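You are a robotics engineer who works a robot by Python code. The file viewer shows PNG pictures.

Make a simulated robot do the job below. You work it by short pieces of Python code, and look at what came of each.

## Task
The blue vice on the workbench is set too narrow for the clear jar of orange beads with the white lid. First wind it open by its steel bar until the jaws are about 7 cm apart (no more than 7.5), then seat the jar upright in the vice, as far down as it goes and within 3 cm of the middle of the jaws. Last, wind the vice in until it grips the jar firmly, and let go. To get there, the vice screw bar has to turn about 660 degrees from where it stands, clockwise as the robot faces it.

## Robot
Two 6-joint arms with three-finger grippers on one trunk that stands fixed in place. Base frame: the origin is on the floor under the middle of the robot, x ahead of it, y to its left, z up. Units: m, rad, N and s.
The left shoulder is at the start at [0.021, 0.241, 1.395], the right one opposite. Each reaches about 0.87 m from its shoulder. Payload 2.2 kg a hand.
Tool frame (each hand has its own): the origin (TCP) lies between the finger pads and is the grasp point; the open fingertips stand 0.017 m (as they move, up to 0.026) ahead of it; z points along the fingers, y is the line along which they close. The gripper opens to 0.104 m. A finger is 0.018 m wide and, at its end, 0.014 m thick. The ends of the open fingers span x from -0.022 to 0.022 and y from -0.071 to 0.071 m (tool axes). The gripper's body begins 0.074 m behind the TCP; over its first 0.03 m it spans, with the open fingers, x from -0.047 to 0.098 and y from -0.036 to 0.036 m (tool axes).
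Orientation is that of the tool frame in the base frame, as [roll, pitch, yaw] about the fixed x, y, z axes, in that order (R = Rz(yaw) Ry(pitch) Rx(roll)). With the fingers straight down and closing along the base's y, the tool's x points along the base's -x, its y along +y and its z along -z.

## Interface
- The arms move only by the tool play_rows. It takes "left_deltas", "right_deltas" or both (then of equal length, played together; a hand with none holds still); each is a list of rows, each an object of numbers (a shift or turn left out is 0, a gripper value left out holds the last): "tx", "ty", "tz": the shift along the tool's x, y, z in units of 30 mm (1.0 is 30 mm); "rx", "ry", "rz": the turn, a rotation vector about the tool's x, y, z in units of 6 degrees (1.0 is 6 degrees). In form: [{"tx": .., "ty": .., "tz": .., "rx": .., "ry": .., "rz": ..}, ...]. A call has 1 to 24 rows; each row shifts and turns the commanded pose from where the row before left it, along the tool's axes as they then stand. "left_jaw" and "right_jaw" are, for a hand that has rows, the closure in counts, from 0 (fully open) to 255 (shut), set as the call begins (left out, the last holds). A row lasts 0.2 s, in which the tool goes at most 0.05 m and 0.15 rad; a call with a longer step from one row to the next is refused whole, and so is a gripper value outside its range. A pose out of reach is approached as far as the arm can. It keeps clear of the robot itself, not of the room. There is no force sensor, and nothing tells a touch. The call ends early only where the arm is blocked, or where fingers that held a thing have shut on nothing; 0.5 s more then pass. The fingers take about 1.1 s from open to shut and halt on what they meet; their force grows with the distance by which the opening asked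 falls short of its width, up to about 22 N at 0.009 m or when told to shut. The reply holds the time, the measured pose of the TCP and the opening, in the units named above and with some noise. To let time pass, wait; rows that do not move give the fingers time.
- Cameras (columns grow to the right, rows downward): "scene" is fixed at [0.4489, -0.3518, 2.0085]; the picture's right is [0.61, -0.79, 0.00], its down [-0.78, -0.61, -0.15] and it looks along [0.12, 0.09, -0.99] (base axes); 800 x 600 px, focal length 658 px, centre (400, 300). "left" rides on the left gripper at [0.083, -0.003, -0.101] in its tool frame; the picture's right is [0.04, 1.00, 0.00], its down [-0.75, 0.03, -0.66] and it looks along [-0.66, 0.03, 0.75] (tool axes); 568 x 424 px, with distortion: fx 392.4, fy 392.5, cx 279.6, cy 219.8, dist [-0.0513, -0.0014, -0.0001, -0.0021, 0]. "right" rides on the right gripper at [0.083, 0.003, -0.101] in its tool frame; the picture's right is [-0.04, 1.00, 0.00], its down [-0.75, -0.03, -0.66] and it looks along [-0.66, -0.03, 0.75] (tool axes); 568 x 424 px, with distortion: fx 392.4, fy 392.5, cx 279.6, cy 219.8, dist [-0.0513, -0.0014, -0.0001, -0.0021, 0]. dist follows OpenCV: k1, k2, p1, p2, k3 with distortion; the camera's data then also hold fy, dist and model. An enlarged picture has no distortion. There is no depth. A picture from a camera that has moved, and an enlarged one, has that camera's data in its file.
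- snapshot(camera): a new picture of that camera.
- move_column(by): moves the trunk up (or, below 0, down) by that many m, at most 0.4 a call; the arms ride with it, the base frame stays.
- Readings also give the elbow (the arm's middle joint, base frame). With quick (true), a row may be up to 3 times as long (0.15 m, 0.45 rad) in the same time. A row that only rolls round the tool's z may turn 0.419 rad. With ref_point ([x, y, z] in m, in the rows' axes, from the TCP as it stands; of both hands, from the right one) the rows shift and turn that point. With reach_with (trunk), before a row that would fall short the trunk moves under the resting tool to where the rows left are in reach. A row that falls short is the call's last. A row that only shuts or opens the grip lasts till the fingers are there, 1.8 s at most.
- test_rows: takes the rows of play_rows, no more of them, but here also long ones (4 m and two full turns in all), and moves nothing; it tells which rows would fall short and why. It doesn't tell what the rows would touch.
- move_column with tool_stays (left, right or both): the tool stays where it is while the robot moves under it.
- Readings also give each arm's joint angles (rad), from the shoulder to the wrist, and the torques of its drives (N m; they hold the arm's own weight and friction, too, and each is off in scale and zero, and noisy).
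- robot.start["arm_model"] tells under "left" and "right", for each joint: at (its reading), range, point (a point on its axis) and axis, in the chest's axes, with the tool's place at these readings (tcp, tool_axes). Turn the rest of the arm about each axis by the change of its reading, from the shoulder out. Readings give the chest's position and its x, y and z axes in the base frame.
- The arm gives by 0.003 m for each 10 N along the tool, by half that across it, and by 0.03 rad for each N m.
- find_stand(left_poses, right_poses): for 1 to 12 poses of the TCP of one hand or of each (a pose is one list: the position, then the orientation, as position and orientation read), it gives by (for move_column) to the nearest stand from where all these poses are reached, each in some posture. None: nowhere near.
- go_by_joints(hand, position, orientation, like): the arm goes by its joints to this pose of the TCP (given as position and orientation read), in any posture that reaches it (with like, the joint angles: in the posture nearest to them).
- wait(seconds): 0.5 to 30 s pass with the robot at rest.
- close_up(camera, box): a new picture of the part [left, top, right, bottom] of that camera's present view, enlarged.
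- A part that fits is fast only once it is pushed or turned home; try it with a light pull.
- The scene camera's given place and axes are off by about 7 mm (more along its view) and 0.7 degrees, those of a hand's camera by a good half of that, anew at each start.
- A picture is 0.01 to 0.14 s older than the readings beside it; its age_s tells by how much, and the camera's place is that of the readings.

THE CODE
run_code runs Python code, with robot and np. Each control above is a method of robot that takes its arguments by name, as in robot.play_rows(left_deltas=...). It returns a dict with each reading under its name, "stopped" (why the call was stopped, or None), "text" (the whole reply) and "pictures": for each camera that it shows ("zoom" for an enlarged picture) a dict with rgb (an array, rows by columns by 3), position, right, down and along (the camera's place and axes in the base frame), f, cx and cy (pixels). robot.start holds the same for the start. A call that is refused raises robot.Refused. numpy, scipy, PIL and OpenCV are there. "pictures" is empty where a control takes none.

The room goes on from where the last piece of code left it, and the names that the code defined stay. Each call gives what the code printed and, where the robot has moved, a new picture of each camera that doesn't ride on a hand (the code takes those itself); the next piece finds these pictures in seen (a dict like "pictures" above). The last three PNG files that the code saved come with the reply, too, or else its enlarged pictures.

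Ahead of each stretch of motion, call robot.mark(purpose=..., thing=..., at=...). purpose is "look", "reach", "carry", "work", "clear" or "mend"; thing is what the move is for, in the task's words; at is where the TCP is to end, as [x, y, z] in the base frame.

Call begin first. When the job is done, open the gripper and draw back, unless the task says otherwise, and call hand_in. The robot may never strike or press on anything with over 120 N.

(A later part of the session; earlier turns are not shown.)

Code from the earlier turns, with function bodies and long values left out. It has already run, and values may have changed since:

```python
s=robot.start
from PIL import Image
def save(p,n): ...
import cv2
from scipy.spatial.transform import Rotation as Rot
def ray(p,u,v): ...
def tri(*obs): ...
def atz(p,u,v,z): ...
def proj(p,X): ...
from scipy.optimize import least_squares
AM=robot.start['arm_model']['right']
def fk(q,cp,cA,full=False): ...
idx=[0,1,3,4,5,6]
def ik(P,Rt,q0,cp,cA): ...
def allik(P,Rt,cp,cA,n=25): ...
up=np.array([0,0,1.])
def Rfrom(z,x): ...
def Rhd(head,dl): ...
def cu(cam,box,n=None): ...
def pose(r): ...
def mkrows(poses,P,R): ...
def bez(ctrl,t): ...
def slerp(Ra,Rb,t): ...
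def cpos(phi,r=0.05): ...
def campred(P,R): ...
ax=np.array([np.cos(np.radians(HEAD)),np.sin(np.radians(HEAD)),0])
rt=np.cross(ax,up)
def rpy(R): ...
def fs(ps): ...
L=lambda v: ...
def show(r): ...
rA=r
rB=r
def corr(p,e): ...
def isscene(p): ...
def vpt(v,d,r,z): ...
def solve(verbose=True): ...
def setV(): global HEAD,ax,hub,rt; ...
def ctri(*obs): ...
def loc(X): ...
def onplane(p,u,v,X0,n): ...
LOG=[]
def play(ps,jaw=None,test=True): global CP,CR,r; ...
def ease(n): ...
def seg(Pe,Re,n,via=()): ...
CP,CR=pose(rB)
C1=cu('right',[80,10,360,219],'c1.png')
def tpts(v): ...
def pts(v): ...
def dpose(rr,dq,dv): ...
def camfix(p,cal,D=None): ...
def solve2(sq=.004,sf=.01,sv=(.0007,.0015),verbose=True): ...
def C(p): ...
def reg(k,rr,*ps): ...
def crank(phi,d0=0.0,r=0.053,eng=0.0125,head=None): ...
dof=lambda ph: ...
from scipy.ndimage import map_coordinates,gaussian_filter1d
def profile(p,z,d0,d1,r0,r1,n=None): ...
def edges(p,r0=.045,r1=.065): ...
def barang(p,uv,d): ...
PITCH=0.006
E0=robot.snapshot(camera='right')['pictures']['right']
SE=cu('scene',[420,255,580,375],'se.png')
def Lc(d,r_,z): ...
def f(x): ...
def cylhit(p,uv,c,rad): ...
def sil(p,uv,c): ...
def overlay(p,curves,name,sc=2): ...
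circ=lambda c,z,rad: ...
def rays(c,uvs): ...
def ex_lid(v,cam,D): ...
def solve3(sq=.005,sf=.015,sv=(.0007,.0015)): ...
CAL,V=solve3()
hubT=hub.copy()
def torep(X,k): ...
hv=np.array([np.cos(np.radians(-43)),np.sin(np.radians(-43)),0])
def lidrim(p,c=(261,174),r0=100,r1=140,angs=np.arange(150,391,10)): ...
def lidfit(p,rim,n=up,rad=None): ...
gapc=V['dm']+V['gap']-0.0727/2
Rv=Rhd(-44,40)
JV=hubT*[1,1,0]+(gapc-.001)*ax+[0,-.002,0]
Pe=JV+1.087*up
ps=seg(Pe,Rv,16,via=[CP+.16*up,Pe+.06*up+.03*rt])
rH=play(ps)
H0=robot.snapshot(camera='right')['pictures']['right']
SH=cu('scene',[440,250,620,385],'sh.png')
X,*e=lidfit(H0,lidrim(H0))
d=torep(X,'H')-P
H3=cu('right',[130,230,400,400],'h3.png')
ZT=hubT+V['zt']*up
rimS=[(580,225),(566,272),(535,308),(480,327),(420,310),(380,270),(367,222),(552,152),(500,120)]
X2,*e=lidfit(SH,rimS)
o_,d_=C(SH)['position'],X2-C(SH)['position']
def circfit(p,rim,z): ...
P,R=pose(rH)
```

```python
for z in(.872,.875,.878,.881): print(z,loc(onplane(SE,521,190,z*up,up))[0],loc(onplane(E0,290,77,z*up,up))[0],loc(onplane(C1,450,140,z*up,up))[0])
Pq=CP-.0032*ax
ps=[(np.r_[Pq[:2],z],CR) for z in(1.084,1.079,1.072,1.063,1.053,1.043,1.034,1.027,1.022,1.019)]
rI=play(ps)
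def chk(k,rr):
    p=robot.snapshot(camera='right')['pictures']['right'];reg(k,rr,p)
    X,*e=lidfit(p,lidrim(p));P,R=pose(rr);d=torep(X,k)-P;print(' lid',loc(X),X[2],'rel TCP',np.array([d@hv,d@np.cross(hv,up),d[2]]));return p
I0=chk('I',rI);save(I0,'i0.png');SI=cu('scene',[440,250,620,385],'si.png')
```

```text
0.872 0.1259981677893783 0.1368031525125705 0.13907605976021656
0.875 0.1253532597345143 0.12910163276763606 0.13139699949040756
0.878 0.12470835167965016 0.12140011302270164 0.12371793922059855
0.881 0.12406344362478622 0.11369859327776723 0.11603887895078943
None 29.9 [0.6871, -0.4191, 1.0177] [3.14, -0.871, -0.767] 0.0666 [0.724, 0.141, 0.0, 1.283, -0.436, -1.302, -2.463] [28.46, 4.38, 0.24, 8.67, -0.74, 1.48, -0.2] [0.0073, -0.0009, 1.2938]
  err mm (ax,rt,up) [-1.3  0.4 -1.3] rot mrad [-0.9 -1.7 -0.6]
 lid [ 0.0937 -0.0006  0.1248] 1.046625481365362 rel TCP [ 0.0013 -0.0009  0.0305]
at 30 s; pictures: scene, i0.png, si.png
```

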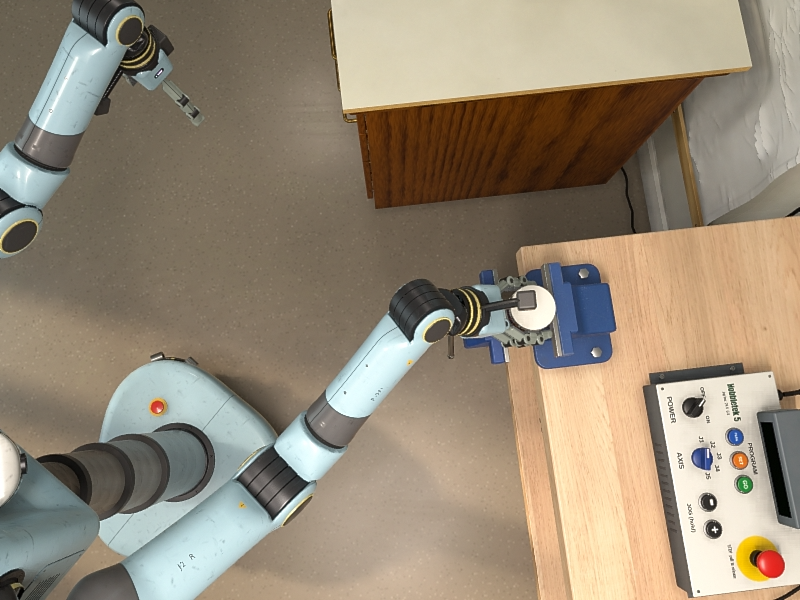

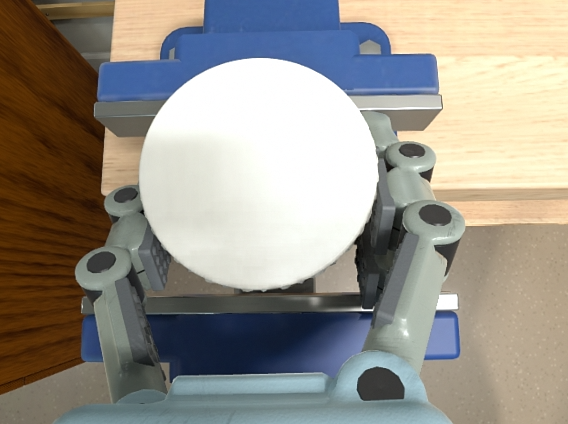

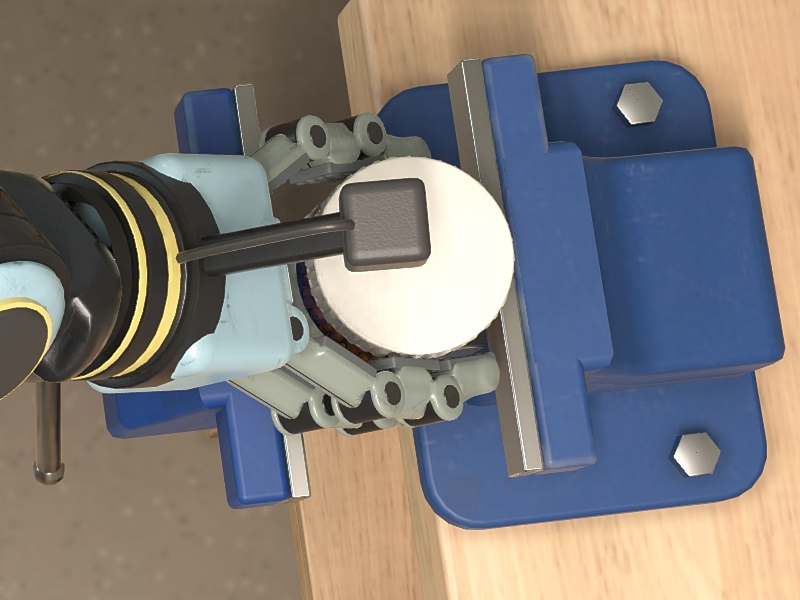

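```python
print([loc(onplane(I0,*uv,ZT,up)) for uv in[(94,117),(442,108),(81,297),(458,294)]])
t0=np.array(rI['right_joint torques'])
for i,st in enumerate([.007,.003,.003,.003,.003]):
    rJ=play(seg(CP-st*up,CR,2 if st>.004 else 1));dt=np.array(rJ['right_joint torques'])-t0;print('  dt',dt)
    if dt[5]<-.7 and dt[0]<-2.5: break
J0=chk('J',rJ);save(J0,'j0.png');SJ=cu('scene',[440,250,620,385],'sj.png')
```

```text
[array([ 0.13  , -0.0705,  0.0787]), array([0.1308, 0.069 , 0.0787]), array([ 0.0585, -0.071 ,  0.0787]), array([0.0583, 0.0696, 0.0787])]
None 31.0 [0.6892, -0.4192, 1.0103] [3.141, -0.869, -0.768] 0.0666 [0.721, 0.141, 0.0, 1.265, -0.436, -1.283, -2.454] [28.39, 5.59, 0.23, 8.75, -0.66, 1.48, -0.26] [0.0072, -0.0009, 1.2938]
  err mm (ax,rt,up) [ 0.2 -1.  -1.7] rot mrad [-0.6 -3.7  0. ]
  dt [-0.07  1.21 -0.01  0.08  0.08  0.   -0.06]
None 31.6 [0.6864, -0.4201, 1.0092] [-3.137, -0.872, -0.77] 0.0666 [0.714, 0.145, 0.0, 1.274, -0.435, -1.281, -2.45] [26.58, 5.01, 0.22, 7.88, -0.74, 1.13, -0.3] [0.0069, -0.0008, 1.2939]
  err mm (ax,rt,up) [-1.1  1.6  0.2] rot mrad [ 3.  -0.7  1.3]
  dt [-1.88  0.63 -0.02 -0.79  0.   -0.35 -0.1 ]
None 32.0 [0.686, -0.42, 1.0092] [-3.135, -0.876, -0.77] 0.0666 [0.712, 0.143, 0.0, 1.274, -0.436, -1.279, -2.449] [22.01, 3.39, 0.19, 6.09, -0.09, -0.05, -0.32] [0.0071, 0.0003, 1.2942]
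  err mm (ax,rt,up) [-1.4  1.8  3.2] rot mrad [5.  3.3 1.3]
  dt [-6.45 -0.99 -0.05 -2.58  0.65 -1.53 -0.12]
 lid [0.0942 0.0018 0.1169] 1.0387406034423046 rel TCP [0.0019 0.0001 0.0311]
at 32 s; pictures: scene, j0.png, sj.png
```

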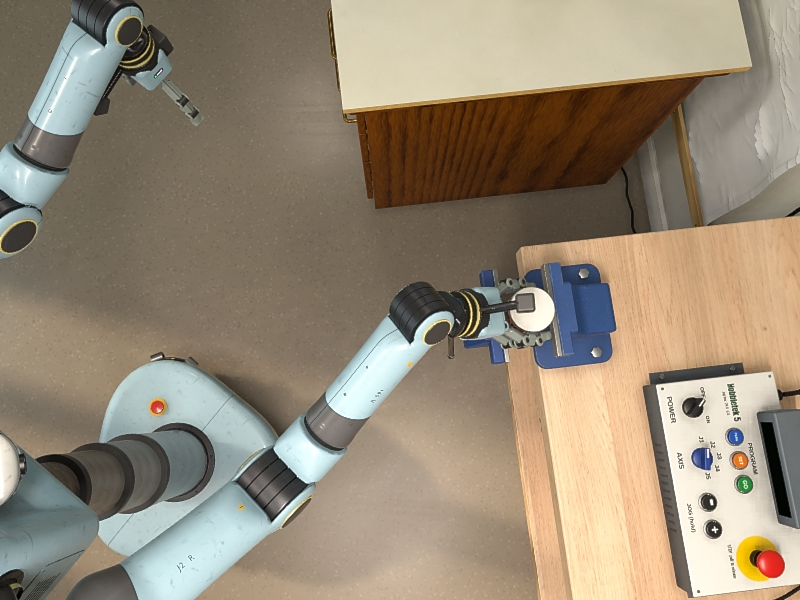

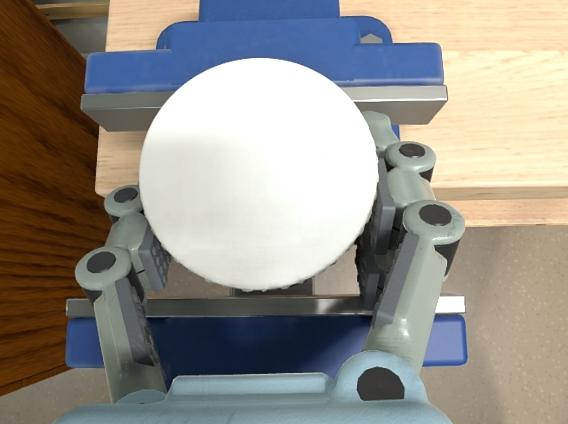

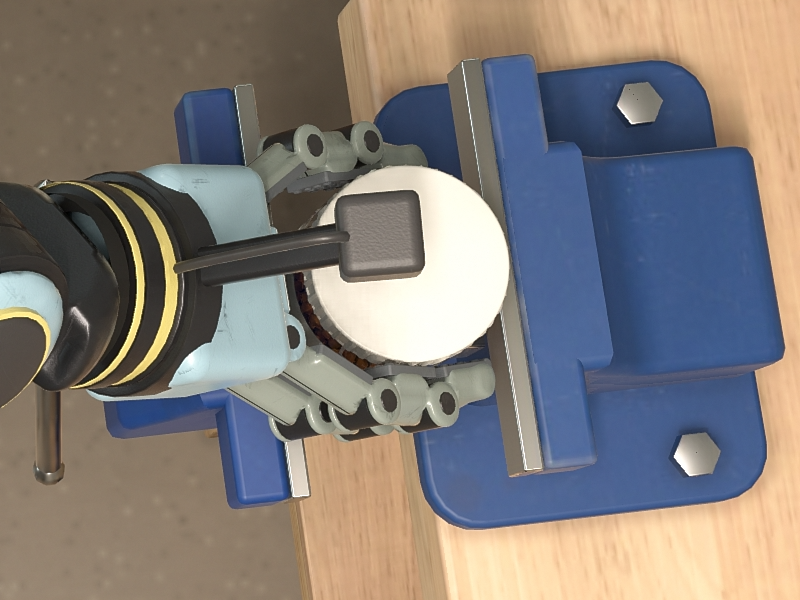

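```python
Pr=Lc(-.03,.025,1.058);Rr=Rhd(-38,26)
robot.mark(purpose='clear',thing="the clear jar of orange beads",at=L(Pr))
rr=play([(CP+.0025*up,CR),(CP+.003*up,CR)],jaw=0)
if rr['right_width']<.095: rr=robot.wait(seconds=.5);show(rr)
assert rr['right_width']>.095
tt=ease(9);ps=[(bez([CP,CP-.075*CR[:,2],Pr],t),slerp(CR,Rr,max(0,(t-.3)/.7))) for t in tt]
rK=play(ps)
K0=robot.snapshot(camera='right')['pictures']['right'];save(K0,'k0.png');SK=cu('scene',[420,255,580,375],'sk.png');reg('K',rK,K0,SK)
```

```text
None 33.4 [0.6873, -0.4206, 1.0083] [3.132, -0.873, -0.761] 0.1042 [0.719, 0.141, 0.0, 1.264, -0.443, -1.281, -2.454] [28.35, 4.18, 0.21, 8.17, -0.66, 1.21, -0.26] [0.0075, -0.0, 1.2941]
  err mm (ax,rt,up) [-0.1  1.3 -0.7] rot mrad [-4.3  0.4 -4.5]
None 35.8 [0.5827, -0.3482, 1.0563] [3.133, -1.115, -0.658] 0.1042 [0.347, -0.04, 0.0, 1.909, -0.654, -1.274, -2.623] [20.38, 1.25, 0.23, 7.68, -0.61, 1.5, -0.2] [0.0076, -0.0, 1.2941]
  err mm (ax,rt,up) [-1.9  0.  -1.7] rot mrad [-3.9 -2.  -2.3]
at 36 s; pictures: scene, k0.png, sk.png
```

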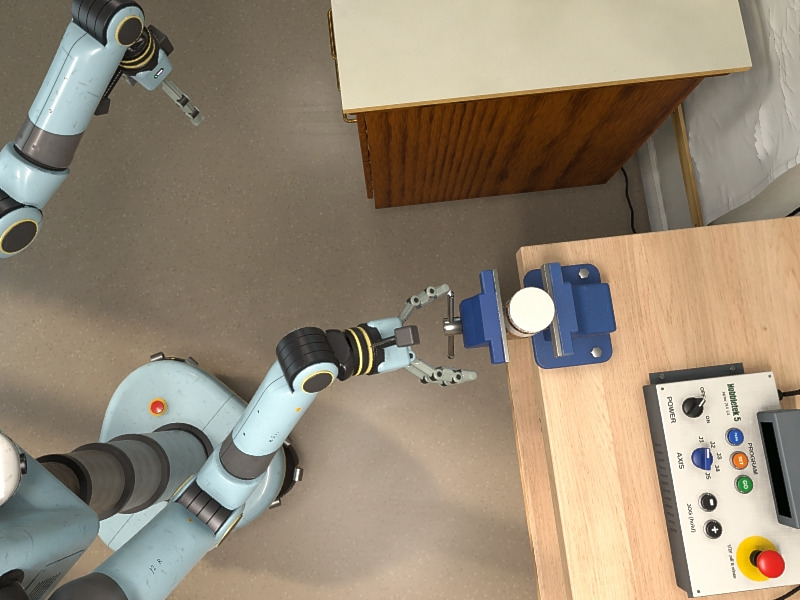

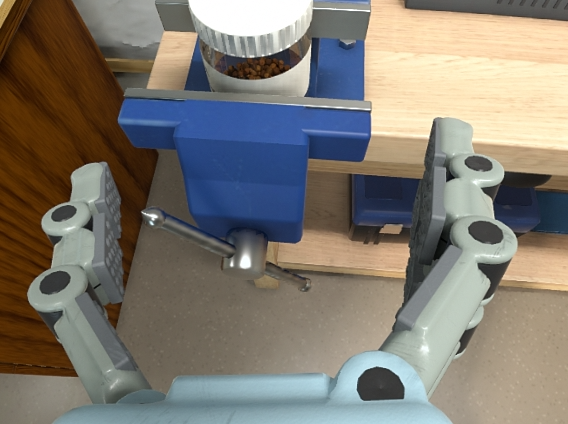

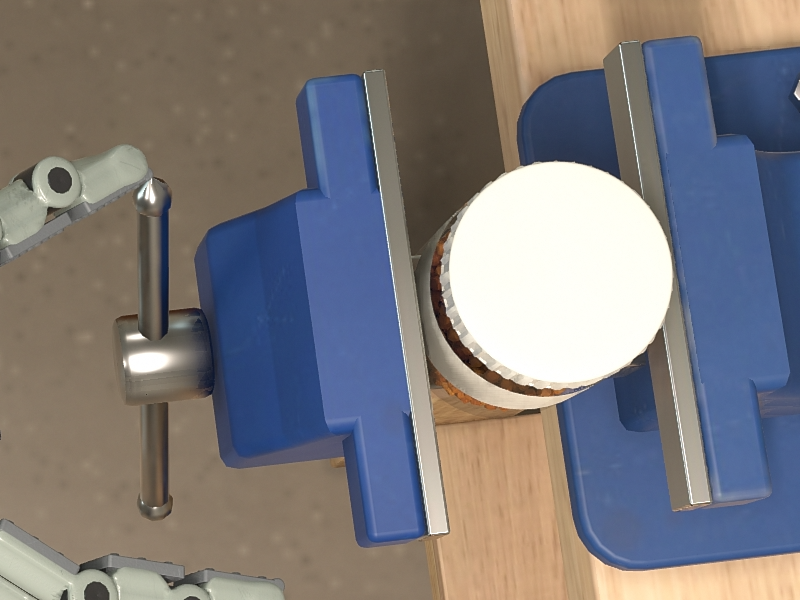

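```python
print(barang(K0,(153,217),-.011))
dcl=lambda ph:-0.0109+PITCH*max(0,350-ph)/360
Pe,Re=crank(382,dcl(382),r=.0535,eng=.012)
ent=[(bez([CP,Lc(-.045,.035,1.01),Pe],t),slerp(CR,Re,min(1,t*1.15))) for t in ease(8)]
ps=ent+[crank(ph,dcl(ph),r=.0535,eng=.012) for ph in np.r_[368,353,np.linspace(335,70,13),55]]
robot.mark(purpose='reach',thing="the vice's steel bar",at=L(Pe))
print(robot.test_rows(right_deltas=mkrows(ps,CP,CR))['text'])
play(ent,jaw=255)
robot.mark(purpose='work',thing="wind the vice in by its steel bar until it grips the jar",at=L(crank(-50,dcl(-50))[0]))
rM=play(ps[8:])
M0=robot.snapshot(camera='right')['pictures']['right'];save(M0,'m0.png');SM=cu('scene',[420,255,580,375],'sm.png');reg('M',rM,M0,SM)
print([(float(a),b) for a,b in edges(SM)])
def lidscene(p,c=(561,272)): 
    return circfit(p,lidrim(p,c,95,128,np.arange(-80,41,8).tolist()+[90,110,130,150,170,190]),1.039)
print(lidscene(SK),lidscene(SM))
```

```text
(np.float64(320.66046532668065), np.float64(0.06931907102341503), array([-0.011 , -0.0439,  0.0536]))
every row is in reach
None 38.0 [0.5887, -0.3492, 0.9722] [0.955, -1.565, 1.519] 0.0 [0.161, -0.061, 0.0, 1.567, -1.468, -0.677, -1.785] [16.76, 0.41, 0.21, 9.23, -0.77, 0.49, -0.26] [0.0073, 0.0001, 1.2941]
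  err mm (ax,rt,up) [-1.1 -0.4  0.5] rot mrad [-1.9  3.3 -4.7]
None 41.8 [0.5748, -0.3718, 0.952] [1.904, -1.565, 0.534] 0.0 [0.136, -0.019, 0.0, 1.545, -1.487, -0.71, -1.71] [16.36, 1.4, 0.16, 8.75, -0.92, 0.63, -0.18] [0.0073, -0.0, 1.2942]
  err mm (ax,rt,up) [ 0.3  2.1 -0.8] rot mrad [-0.3 -1.9 -5.5]
[(58.0, -4), (60.7, 24), (61.8, -5), (66.6, -14), (67.4, 12), (94.3, -4), (99.3, -19), (102.9, 3), (103.8, -4), (128.9, 6), (134.6, 16), (135.6, -10), (140.8, -11), (141.2, -11), (143.2, 4), (144.3, -4)]
(array([0.0967, 0.0018, 0.0336]), np.float64(0.0006002486631544179)) (array([0.1   , 0.0019, 0.0337]), np.float64(0.0006471019239602735))
at 42 s; pictures: scene, m0.png, sm.png
```

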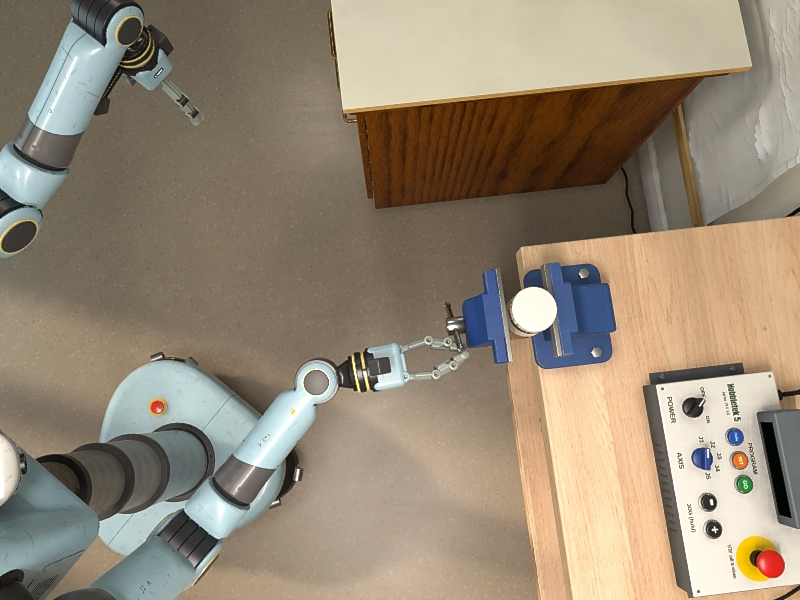

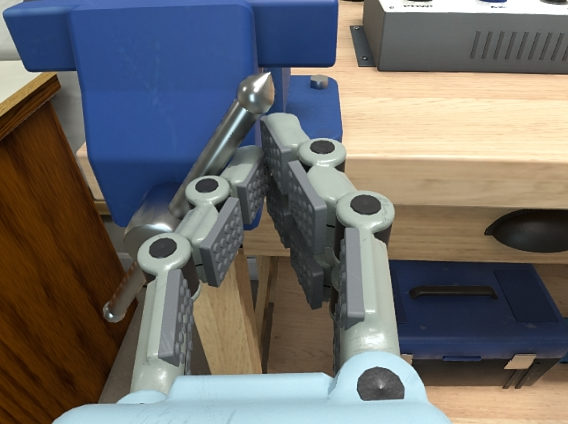

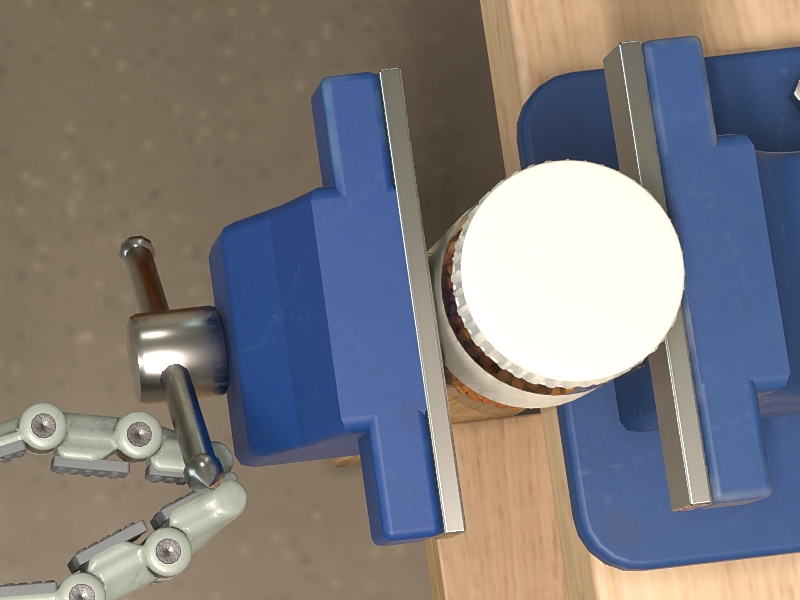

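```python
def frames(rr):
    q=rr['right_joint angles'];Cc=np.array(rr['chest axes']).T;R=np.eye(3);t=np.zeros(3);out=[]
    for i in idx:
        a=np.array(AM['axis'][i]);p=np.array(AM['point'][i]);pw=Cc@(R@p+t)+rr['chest position'];aw=Cc@R@a
        Ri=Rot.from_rotvec(a/np.linalg.norm(a)*(q[i]-AM['at'][i])).as_matrix();t=t+R@(p-Ri@p);R=R@Ri;out.append((pw,aw,Cc@R))
    return out
def regr(rr):
    F_=frames(rr);Y=np.zeros((6,24))
    for i in range(6):
        for j in range(i,6): Y[i,3*j:3*j+3]=np.cross(up,F_[i][1])@F_[j][2]
        Y[i,18+i]=1
    return Y
free=[s,rA,rB]+[l[2] for l in LOG if not(0.05<l[2]['right_width']<0.08)]
wt=1/np.array([.8,.8,.4,.2,.2,.06])
A_=np.vstack([regr(x)*wt[:,None] for x in free]+[np.eye(24)*.05]);b_=np.r_[np.concatenate([np.array(x['right_joint torques'])[idx]*wt for x in free]),np.zeros(24)]
GP=np.linalg.lstsq(A_,b_,rcond=None)[0]
def force(rr,tz=.015):
    P,R=pose(rr);X=P+tz*R[:,2];J=np.array([np.cross(a,X-p) for p,a,_ in frames(rr)])
    e=np.array(rr['right_joint torques'])[idx]-regr(rr)@GP
    F_=np.linalg.lstsq(J*wt[:,None],e*wt,rcond=None)[0];return np.array([F_@ax,F_@rt,F_[2]])   # force the hand exerts
print([force(x).round(0) for x in free]);print('seat',force(rJ,0))
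def tang(ph): return np.array([0,-np.cos(np.radians(ph-22)),np.sin(np.radians(ph-22))])
PH=55
def step(phs):
    global PH
    rr=play([crank(ph,dcl(ph),r=.0535,eng=.012) for ph in phs]);PH=phs[-1];F_=force(rr);print('  PH',PH,'F',F_.round(1),'tangential',round(F_@tang(PH),1));return rr,F_
rN,F_=step([42,26,12])
while np.linalg.norm(F_[1:])<9 and PH>-110:
    rN,F_=step([PH-11])
N0=robot.snapshot(camera='right')['pictures']['right'];save(N0,'n0.png');SN=cu('scene',[420,255,580,375],'sn.png');reg('N',rN,N0,SN)
print([(float(a),b) for a,b in edges(SN)],lidscene(SN,(570,272)))
```

```text
[array([-0., -0., -2.]), array([ 0., -1., -0.]), array([ 0., -1., -0.]), array([ 1.,  0., -0.]), array([1., 2., 0.]), array([ 0., -2., -0.]), array([ 1.,  0., -0.]), array([ 0., -0., -0.]), array([-2.,  1.,  2.]), array([-0.,  0.,  0.]), array([-0.,  0.,  0.]), array([-1.,  1.,  0.]), array([-0., -1., -0.])]
seat [-4.3338  2.2653 -5.3593]
None 42.9 [0.5965, -0.3479, 0.9731] [2.204, -1.565, 0.281] 0.0 [0.183, -0.058, 0.0, 1.548, -1.447, -0.67, -1.805] [19.98, -0.46, 0.19, 9.08, -0.77, 0.98, -0.24] [0.0074, 0.0002, 1.2942]
  err mm (ax,rt,up) [-2.2  1.9 -1.3] rot mrad [-3.1 -3.4 -4.7]
  PH 12 F [ 2.2 -2.5  0.4] tangential 2.4
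None 43.6 [0.6067, -0.3409, 0.9749] [2.242, -1.566, 0.26] 0.0 [0.202, -0.07, 0.0, 1.529, -1.452, -0.654, -1.808] [19.76, -1.07, 0.14, 8.79, -0.75, 1.1, -0.2] [0.0075, 0.0002, 1.2941]
  err mm (ax,rt,up) [-0.2 -0.3 -0.7] rot mrad [ 0.9 -3.  -3.8]
  PH 1 F [ 0.9 -2.8 -0. ] tangential 2.6
None 44.9 [0.6132, -0.3348, 0.9723] [2.386, -1.564, 0.124] 0.0 [0.22, -0.079, 0.0, 1.501, -1.473, -0.646, -1.791] [18.74, 0.49, 0.22, 9.23, -0.82, 0.61, -0.22] [0.0074, -0.0, 1.2941]
  err mm (ax,rt,up) [-0.2  0.8 -2.5] rot mrad [-3.3 -5.  -4.7]
  PH -10 F [0.6 0.1 0.2] tangential -0.2
None 45.5 [0.6192, -0.3271, 0.9708] [2.019, -1.565, 0.504] 0.0 [0.234, -0.091, 0.0, 1.473, -1.499, -0.635, -1.772] [18.06, -2.51, 0.15, 8.5, -0.66, 0.92, -0.19] [0.0074, 0.0001, 1.2941]
  err mm (ax,rt,up) [-1.6  0.9 -1.2] rot mrad [-1.2 -2.5 -5.2]
  PH -21 F [-5.  -1.1 -0.7] tangential 1.3
None 46.2 [0.6259, -0.3218, 0.9664] [1.478, -1.561, 1.054] 0.0 [0.251, -0.099, 0.0, 1.435, -1.543, -0.628, -1.735] [17.71, -3.34, 0.2, 7.63, -0.28, 1.16, -0.14] [0.0073, -0.0, 1.2941]
  err mm (ax,rt,up) [-0.9  1.4 -1.1] rot mrad [-1.4  0.9 -9.8]
  PH -32 F [-4.6 -2.7 -2.6] tangential 3.7
None 47.6 [0.6325, -0.3137, 0.959] [1.492, -1.565, 1.047] 0.0 [0.272, -0.108, 0.0, 1.381, -1.593, -0.627, -1.677] [18.53, -1.86, 0.18, 8.37, -0.57, 0.53, -0.21] [0.0076, 0.0003, 1.2941]
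  err mm (ax,rt,up) [-2.2 -1.  -2.2] rot mrad [-1.6  0.5 -5.8]
  PH -43 F [-2.8 -0.1 -1.3] tangential 1.3
None 48.3 [0.6376, -0.3097, 0.9532] [1.422, -1.567, 1.125] 0.0 [0.284, -0.108, 0.0, 1.342, -1.63, -0.618, -1.63] [19.01, -1.87, 0.16, 7.75, -0.47, 0.47, -0.17] [0.0075, 0.0002, 1.2941]
  err mm (ax,rt,up) [-1.7 -0.7 -0.3] rot mrad [ 1.5  0.6 -3.8]
  PH -54 F [-1.  -0.8 -2.4] tangential 2.5
None 48.9 [0.6392, -0.309, 0.9466] [1.159, -1.562, 1.389] 0.0 [0.298, -0.112, 0.0, 1.299, -1.679, -0.625, -1.583] [16.24, -3.66, 0.18, 5.97, 0.14, 0.82, -0.05] [0.0067, 0.0003, 1.2942]
  err mm (ax,rt,up) [-1.2  2.9  1.9] rot mrad [ 0.1  3.5 -8.1]
  PH -65 F [-4.3 -1.9 -6.1] tangential 6.2
None 49.4 [0.6417, -0.3061, 0.9409] [0.782, -1.556, 1.762] 0.0 [0.311, -0.113, 0.0, 1.257, -1.728, -0.632, -1.529] [10.89, -4.43, 0.18, 3.45, 0.91, 0.96, -0.01] [0.0041, 0.0017, 1.2942]
  err mm (ax,rt,up) [-1.7  2.5  5.9] rot mrad [ -3.8  10.5 -10.4]
  PH -76 F [ -8.4  -0.8 -11.5] tangential 11.3
[(60.4, -4), (63.1, 25), (64.1, -6), (69.0, -14), (69.7, 12), (94.4, -4), (99.3, -19), (102.9, 3), (103.8, -4), (128.9, 6), (134.6, 15), (135.6, -10), (140.8, -11), (141.2, -11), (143.2, 4), (144.3, -4)] (array([0.1005, 0.0021, 0.0337]), np.float64(0.0006243629505988668))
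at 49 s; pictures: scene, n0.png, sn.png
```

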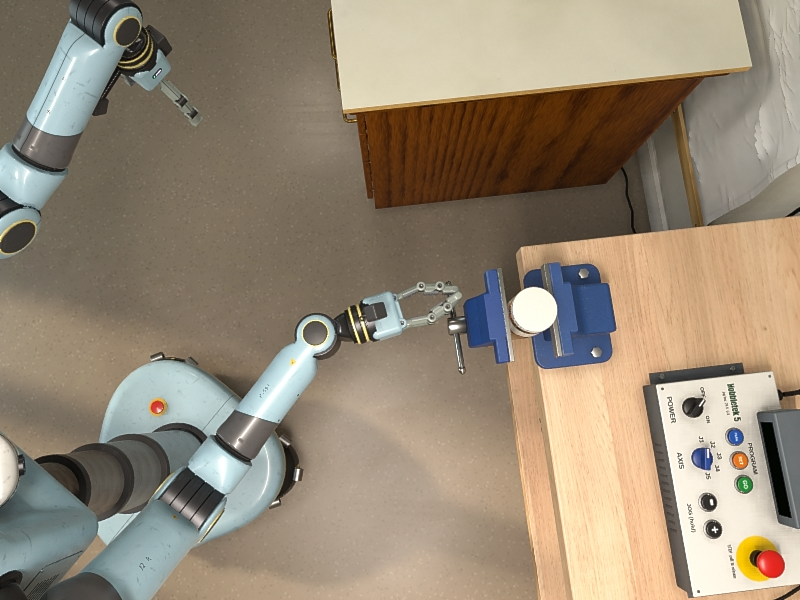

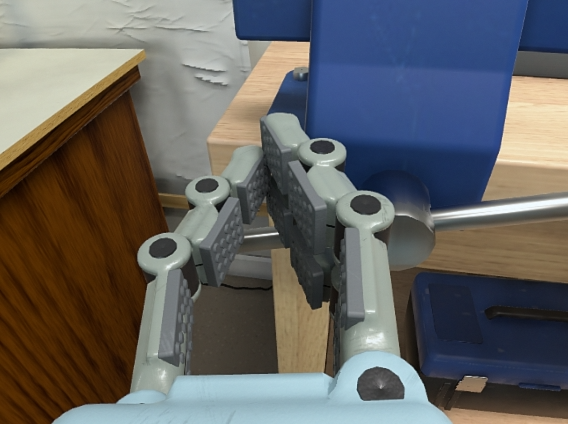

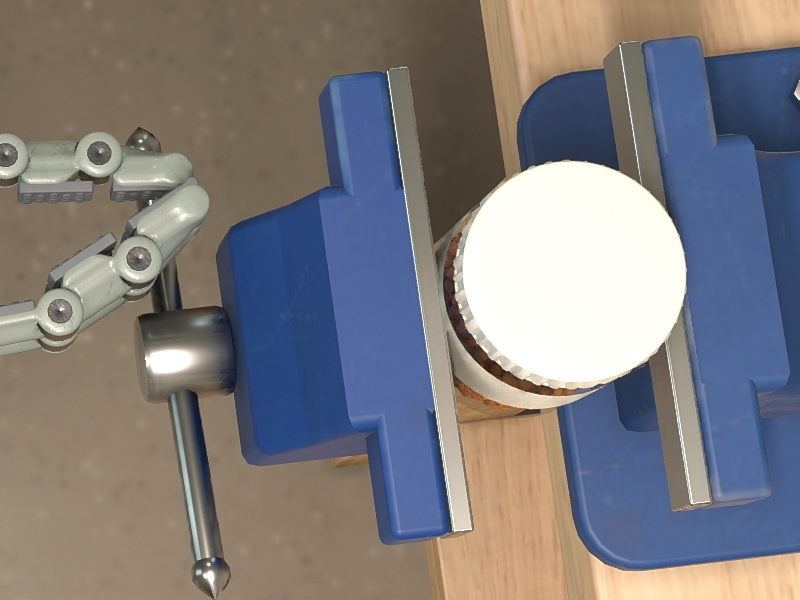

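```python
print(barang(SN,(210,576),-.0036),barang(N0,(560,206),-.0036))
while np.linalg.norm(F_[1:])<22 and PH>-112:
    rN,F_=step([PH-5,PH-10])
    if rN['stopped']: break
N1=robot.snapshot(camera='right')['pictures']['right'];save(N1,'n1.png');SN1=cu('scene',[420,255,580,375],'sn1.png');reg('N1',rN,N1,SN1)
print([(float(a),b) for a,b in edges(SN1)],lidscene(SN1,(570,272)))
```

```text
(np.float64(77.55790293058482), np.float64(0.07406543011545522), array([-0.0036,  0.0723,  0.016 ])) (np.float64(75.7608139311911), np.float64(0.056231869057323726), array([-0.0036,  0.0545,  0.0138]))
None 50.1 [0.6432, -0.3057, 0.9353] [0.615, -1.552, 1.929] 0.0 [0.319, -0.112, 0.0, 1.223, -1.77, -0.637, -1.48] [6.22, -3.26, 0.18, 0.83, 1.56, 1.11, 0.15] [0.0032, 0.0015, 1.2947]
  err mm (ax,rt,up) [-1.1  2.6  9.5] rot mrad [ -1.5  15.3 -10.9]
  PH -86 F [ -7.5   0.  -17.3] tangential 16.4
None 51.0 [0.6436, -0.3042, 0.9284] [0.643, -1.55, 1.9] 0.0 [0.328, -0.113, 0.0, 1.187, -1.808, -0.648, -1.436] [-0.14, -2.77, 0.18, -1.66, 2.49, 0.76, 0.18] [0.0039, 0.001, 1.2942]
  err mm (ax,rt,up) [-2.   1.2 11.9] rot mrad [  1.9  16.7 -12.5]
  PH -96 F [-10.8   4.2 -23. ] tangential 22.3
[(60.7, -4), (63.4, 25), (64.5, -6), (69.3, -14), (70.0, 12), (94.4, -5), (99.3, -19), (102.9, 4), (103.8, -3), (128.9, 6), (134.6, 15), (135.6, -10), (140.8, -11), (141.2, -11), (143.2, 4), (144.3, -4)] (array([0.1007, 0.0021, 0.0337]), np.float64(0.0006736948664656656))
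at 53 s; pictures: scene, n1.png, sn1.png
```

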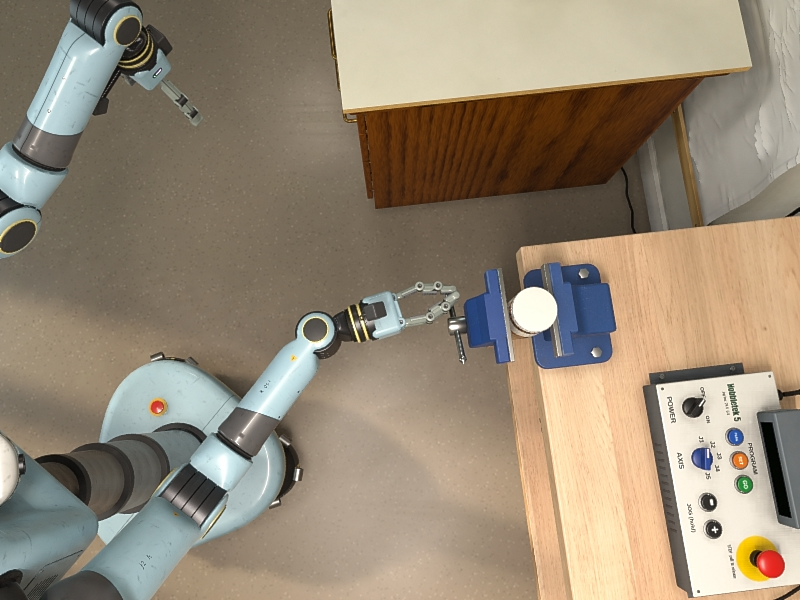

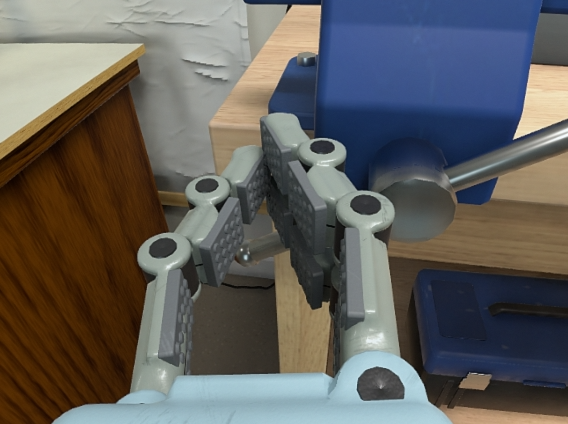

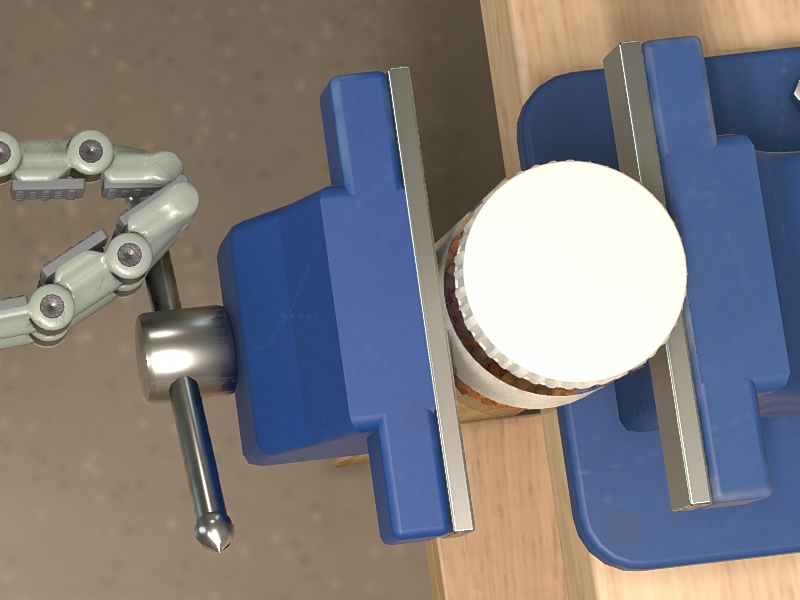

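```python
print(barang(SN1,(214,531),-.0033))
rN=play([crank(ph,dcl(ph),r=.0545,eng=.013) for ph in(-100,-104)]);PH=-104;print(force(rN))
N2=robot.snapshot(camera='right')['pictures']['right'];save(N2,'n2.png');SN2=cu('scene',[420,255,580,375],'sn2.png');reg('N2',rN,N2,SN2)
print([(float(a),b) for a,b in edges(SN2)],lidscene(SN2,(570,272)))
```

```text
(np.float64(55.10420734099376), np.float64(0.07293501648142446), array([-0.0033,  0.0598,  0.0417]))
None 54.5 [0.6451, -0.3059, 0.9087] [1.87, -1.566, 0.667] 0.0 [0.337, -0.112, 0.0, 1.129, -1.836, -0.661, -1.374] [17.45, 0.8, 0.26, 6.72, -0.21, -0.5, -0.16] [0.0059, 0.0, 1.2949]
  err mm (ax,rt,up) [-0.9  1.2 -0.2] rot mrad [ 0.8 -1.4 -4.6]
[ 1.4186  2.8014 -4.9304]
[(61.0, -4), (63.7, 24), (64.7, -6), (69.5, -14), (70.3, 13), (94.4, -5), (99.3, -19), (102.9, 3), (103.8, -3), (128.9, 6), (134.6, 15), (135.6, -10), (140.8, -11), (141.2, -11), (143.2, 4), (144.3, -4)] (array([0.1008, 0.0021, 0.0337]), np.float64(0.0005428655892793857))
at 55 s; pictures: scene, n2.png, sn2.png
```

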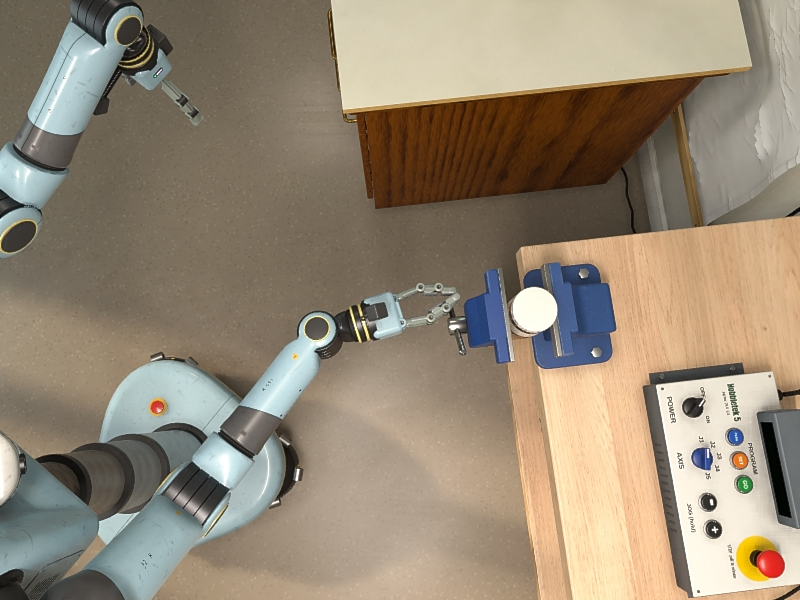

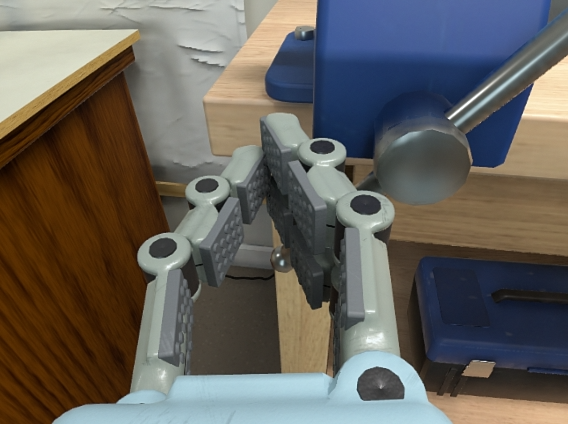

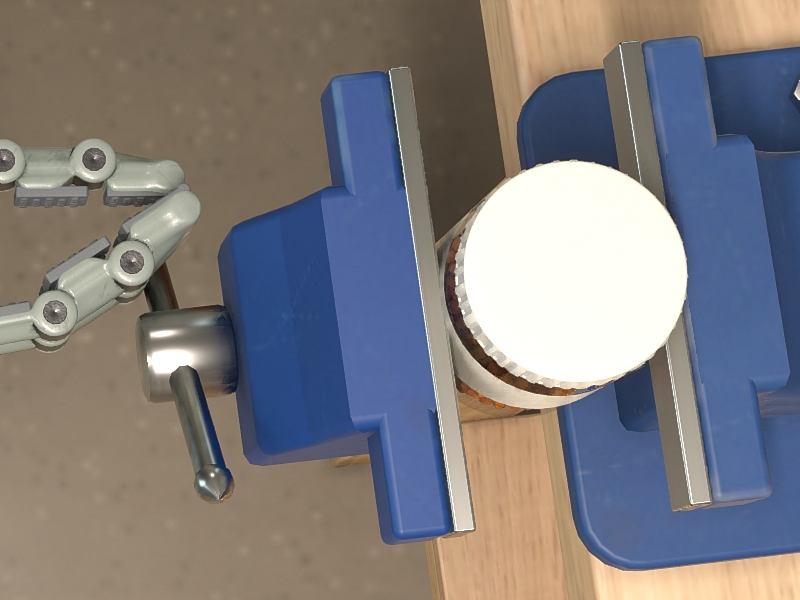

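```python
print(barang(SN2,(214,484),-.003),barang(N1,(560,139),-.0033),barang(N2,(560,32),-.003))
ims=[np.asarray(p['rgb']).astype('uint8')[150:420,425:695] for p in(SM,SN,SN1,SN2)]
im=np.vstack([np.hstack(ims[:2]),np.hstack(ims[2:])]);Image.fromarray(cv2.resize(im,None,fx=2.2,fy=2.2,interpolation=cv2.INTER_CUBIC)).save('cmp.png')
z=robot.close_up(camera='scene',box=[470,265,603,365]);print(z['text']);save(z['pictures']['zoom'],'sz.png')
def ring(p,cl,z,rad,a0=100,a1=230):
    c=C(p);an=np.radians(np.arange(a0,a1,.2));zs=np.array(z)
    X=hubT*[1,1,0]+(cl[0]+rad*np.cos(an))[None,:,None]*ax+(cl[1]+rad*np.sin(an))[None,:,None]*rt+zs[:,None,None]*up;d=X-c['position']
    u=c['cx']+c['f']*(d@c['right'])/(d@c['along']);v=c['cy']+c['f']*(d@c['down'])/(d@c['along']);g=np.asarray(p['rgb']).astype(float)
    return np.stack([map_coordinates(g[...,k],[v-.5,u-.5],order=3) for k in range(3)],-1).clip(0,255).astype('uint8')
Image.fromarray(np.vstack([ring(p,lidscene(p,(567,272))[0],np.linspace(1.04,.94,150),.033,60,240) for p in(SK,SM,SN,SN1,SN2)])).save('ring.png')
```

```text
(np.float64(39.57543008140193), np.float64(0.07288802680513996), array([-0.003 ,  0.0464,  0.0562])) (np.float64(59.24188066639295), np.float64(0.04940298215004098), array([-0.0033,  0.0425,  0.0253])) (np.float64(38.3287842922486), np.float64(0.048151870877366554), array([-0.003 ,  0.0299,  0.0378]))
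6.00 times; it has an f, cx and cy of its own
at 55 s; pictures: cmp.png, sz.png, ring.png
```

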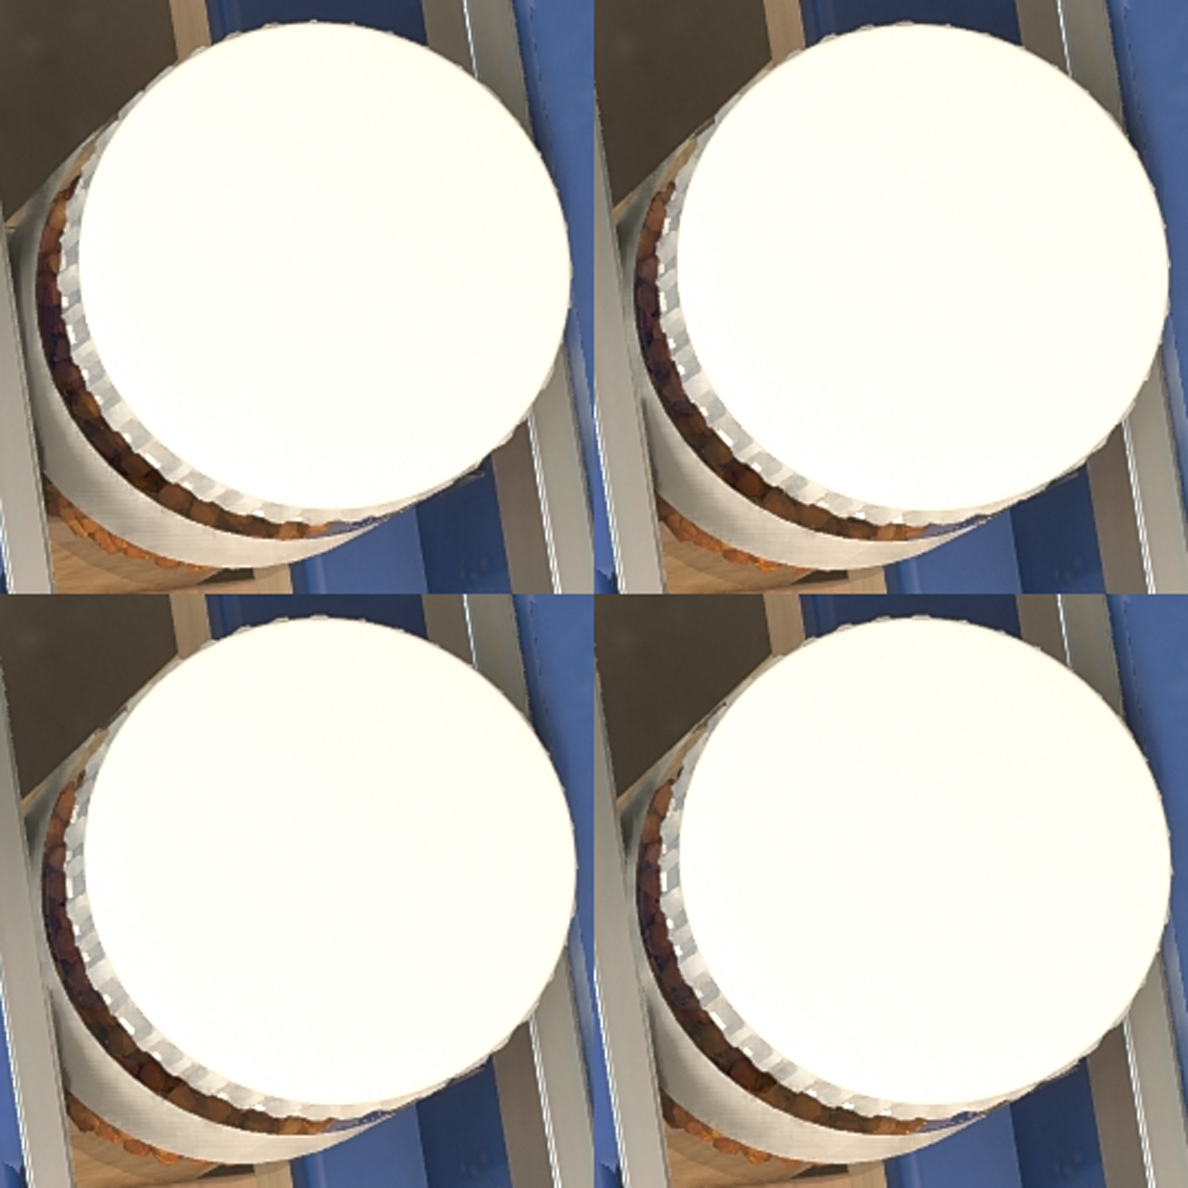

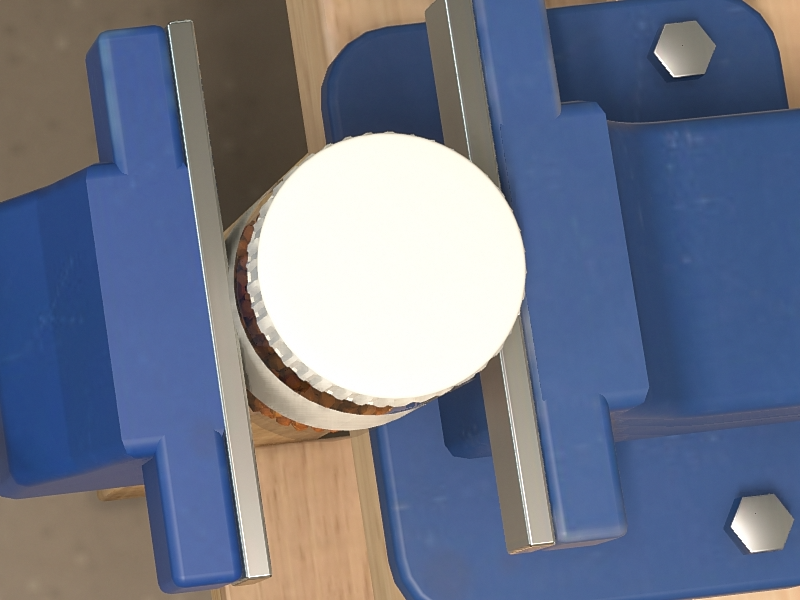

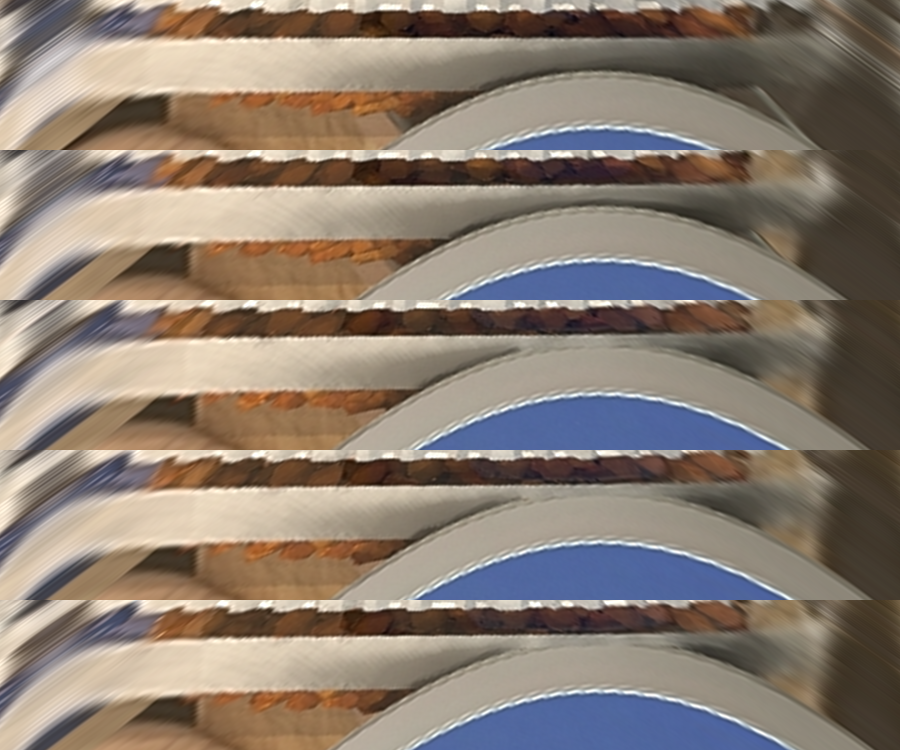

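```python
rN=play([crank(ph,dcl(ph),r=.0545,eng=.013) for ph in(-114,)]);PH=-114;print(force(rN))
r2=robot.wait(seconds=1.0);show(r2);print(force(r2),(pose(r2)[0]-CP)*1000)
N3=robot.snapshot(camera='right')['pictures']['right'];save(N3,'n3.png');SN3=cu('scene',[420,255,580,375],'sn3.png');reg('N3',r2,N3,SN3)
print([(float(a),b) for a,b in edges(SN3)],lidscene(SN3,(570,272)))
```

```text
None 55.2 [0.6443, -0.3064, 0.9004] [1.708, -1.564, 0.822] 0.0 [0.342, -0.11, 0.0, 1.094, -1.869, -0.679, -1.332] [17.8, 0.87, 0.18, 6.74, -0.14, -0.63, -0.15] [0.0061, 0.0001, 1.2949]
  err mm (ax,rt,up) [-1.2 -0.8  0.5] rot mrad [ 1.4 -0.9 -6.7]
[ 1.6725  3.054  -4.8164]
None 56.2 [0.6436, -0.3073, 0.9001] [2.021, -1.564, 0.507] 0.0 [0.342, -0.11, 0.0, 1.094, -1.868, -0.679, -1.332] [18.79, 0.8, 0.17, 7.62, -0.43, -0.47, -0.16] [0.006, -0.0001, 1.2949]
[ 1.6582  2.1173 -3.1938] [-0.9784  0.5447  0.1671]
[(61.1, -4), (63.8, 24), (64.8, -6), (69.7, -14), (70.4, 13), (94.4, -5), (99.3, -19), (102.9, 3), (103.8, -3), (128.9, 6), (134.6, 16), (135.6, -10), (140.8, -11), (141.2, -11), (143.2, 4), (144.3, -4)] (array([0.1008, 0.0021, 0.0337]), np.float64(0.0005152020474628802))
at 56 s; pictures: scene, n3.png, sn3.png
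```

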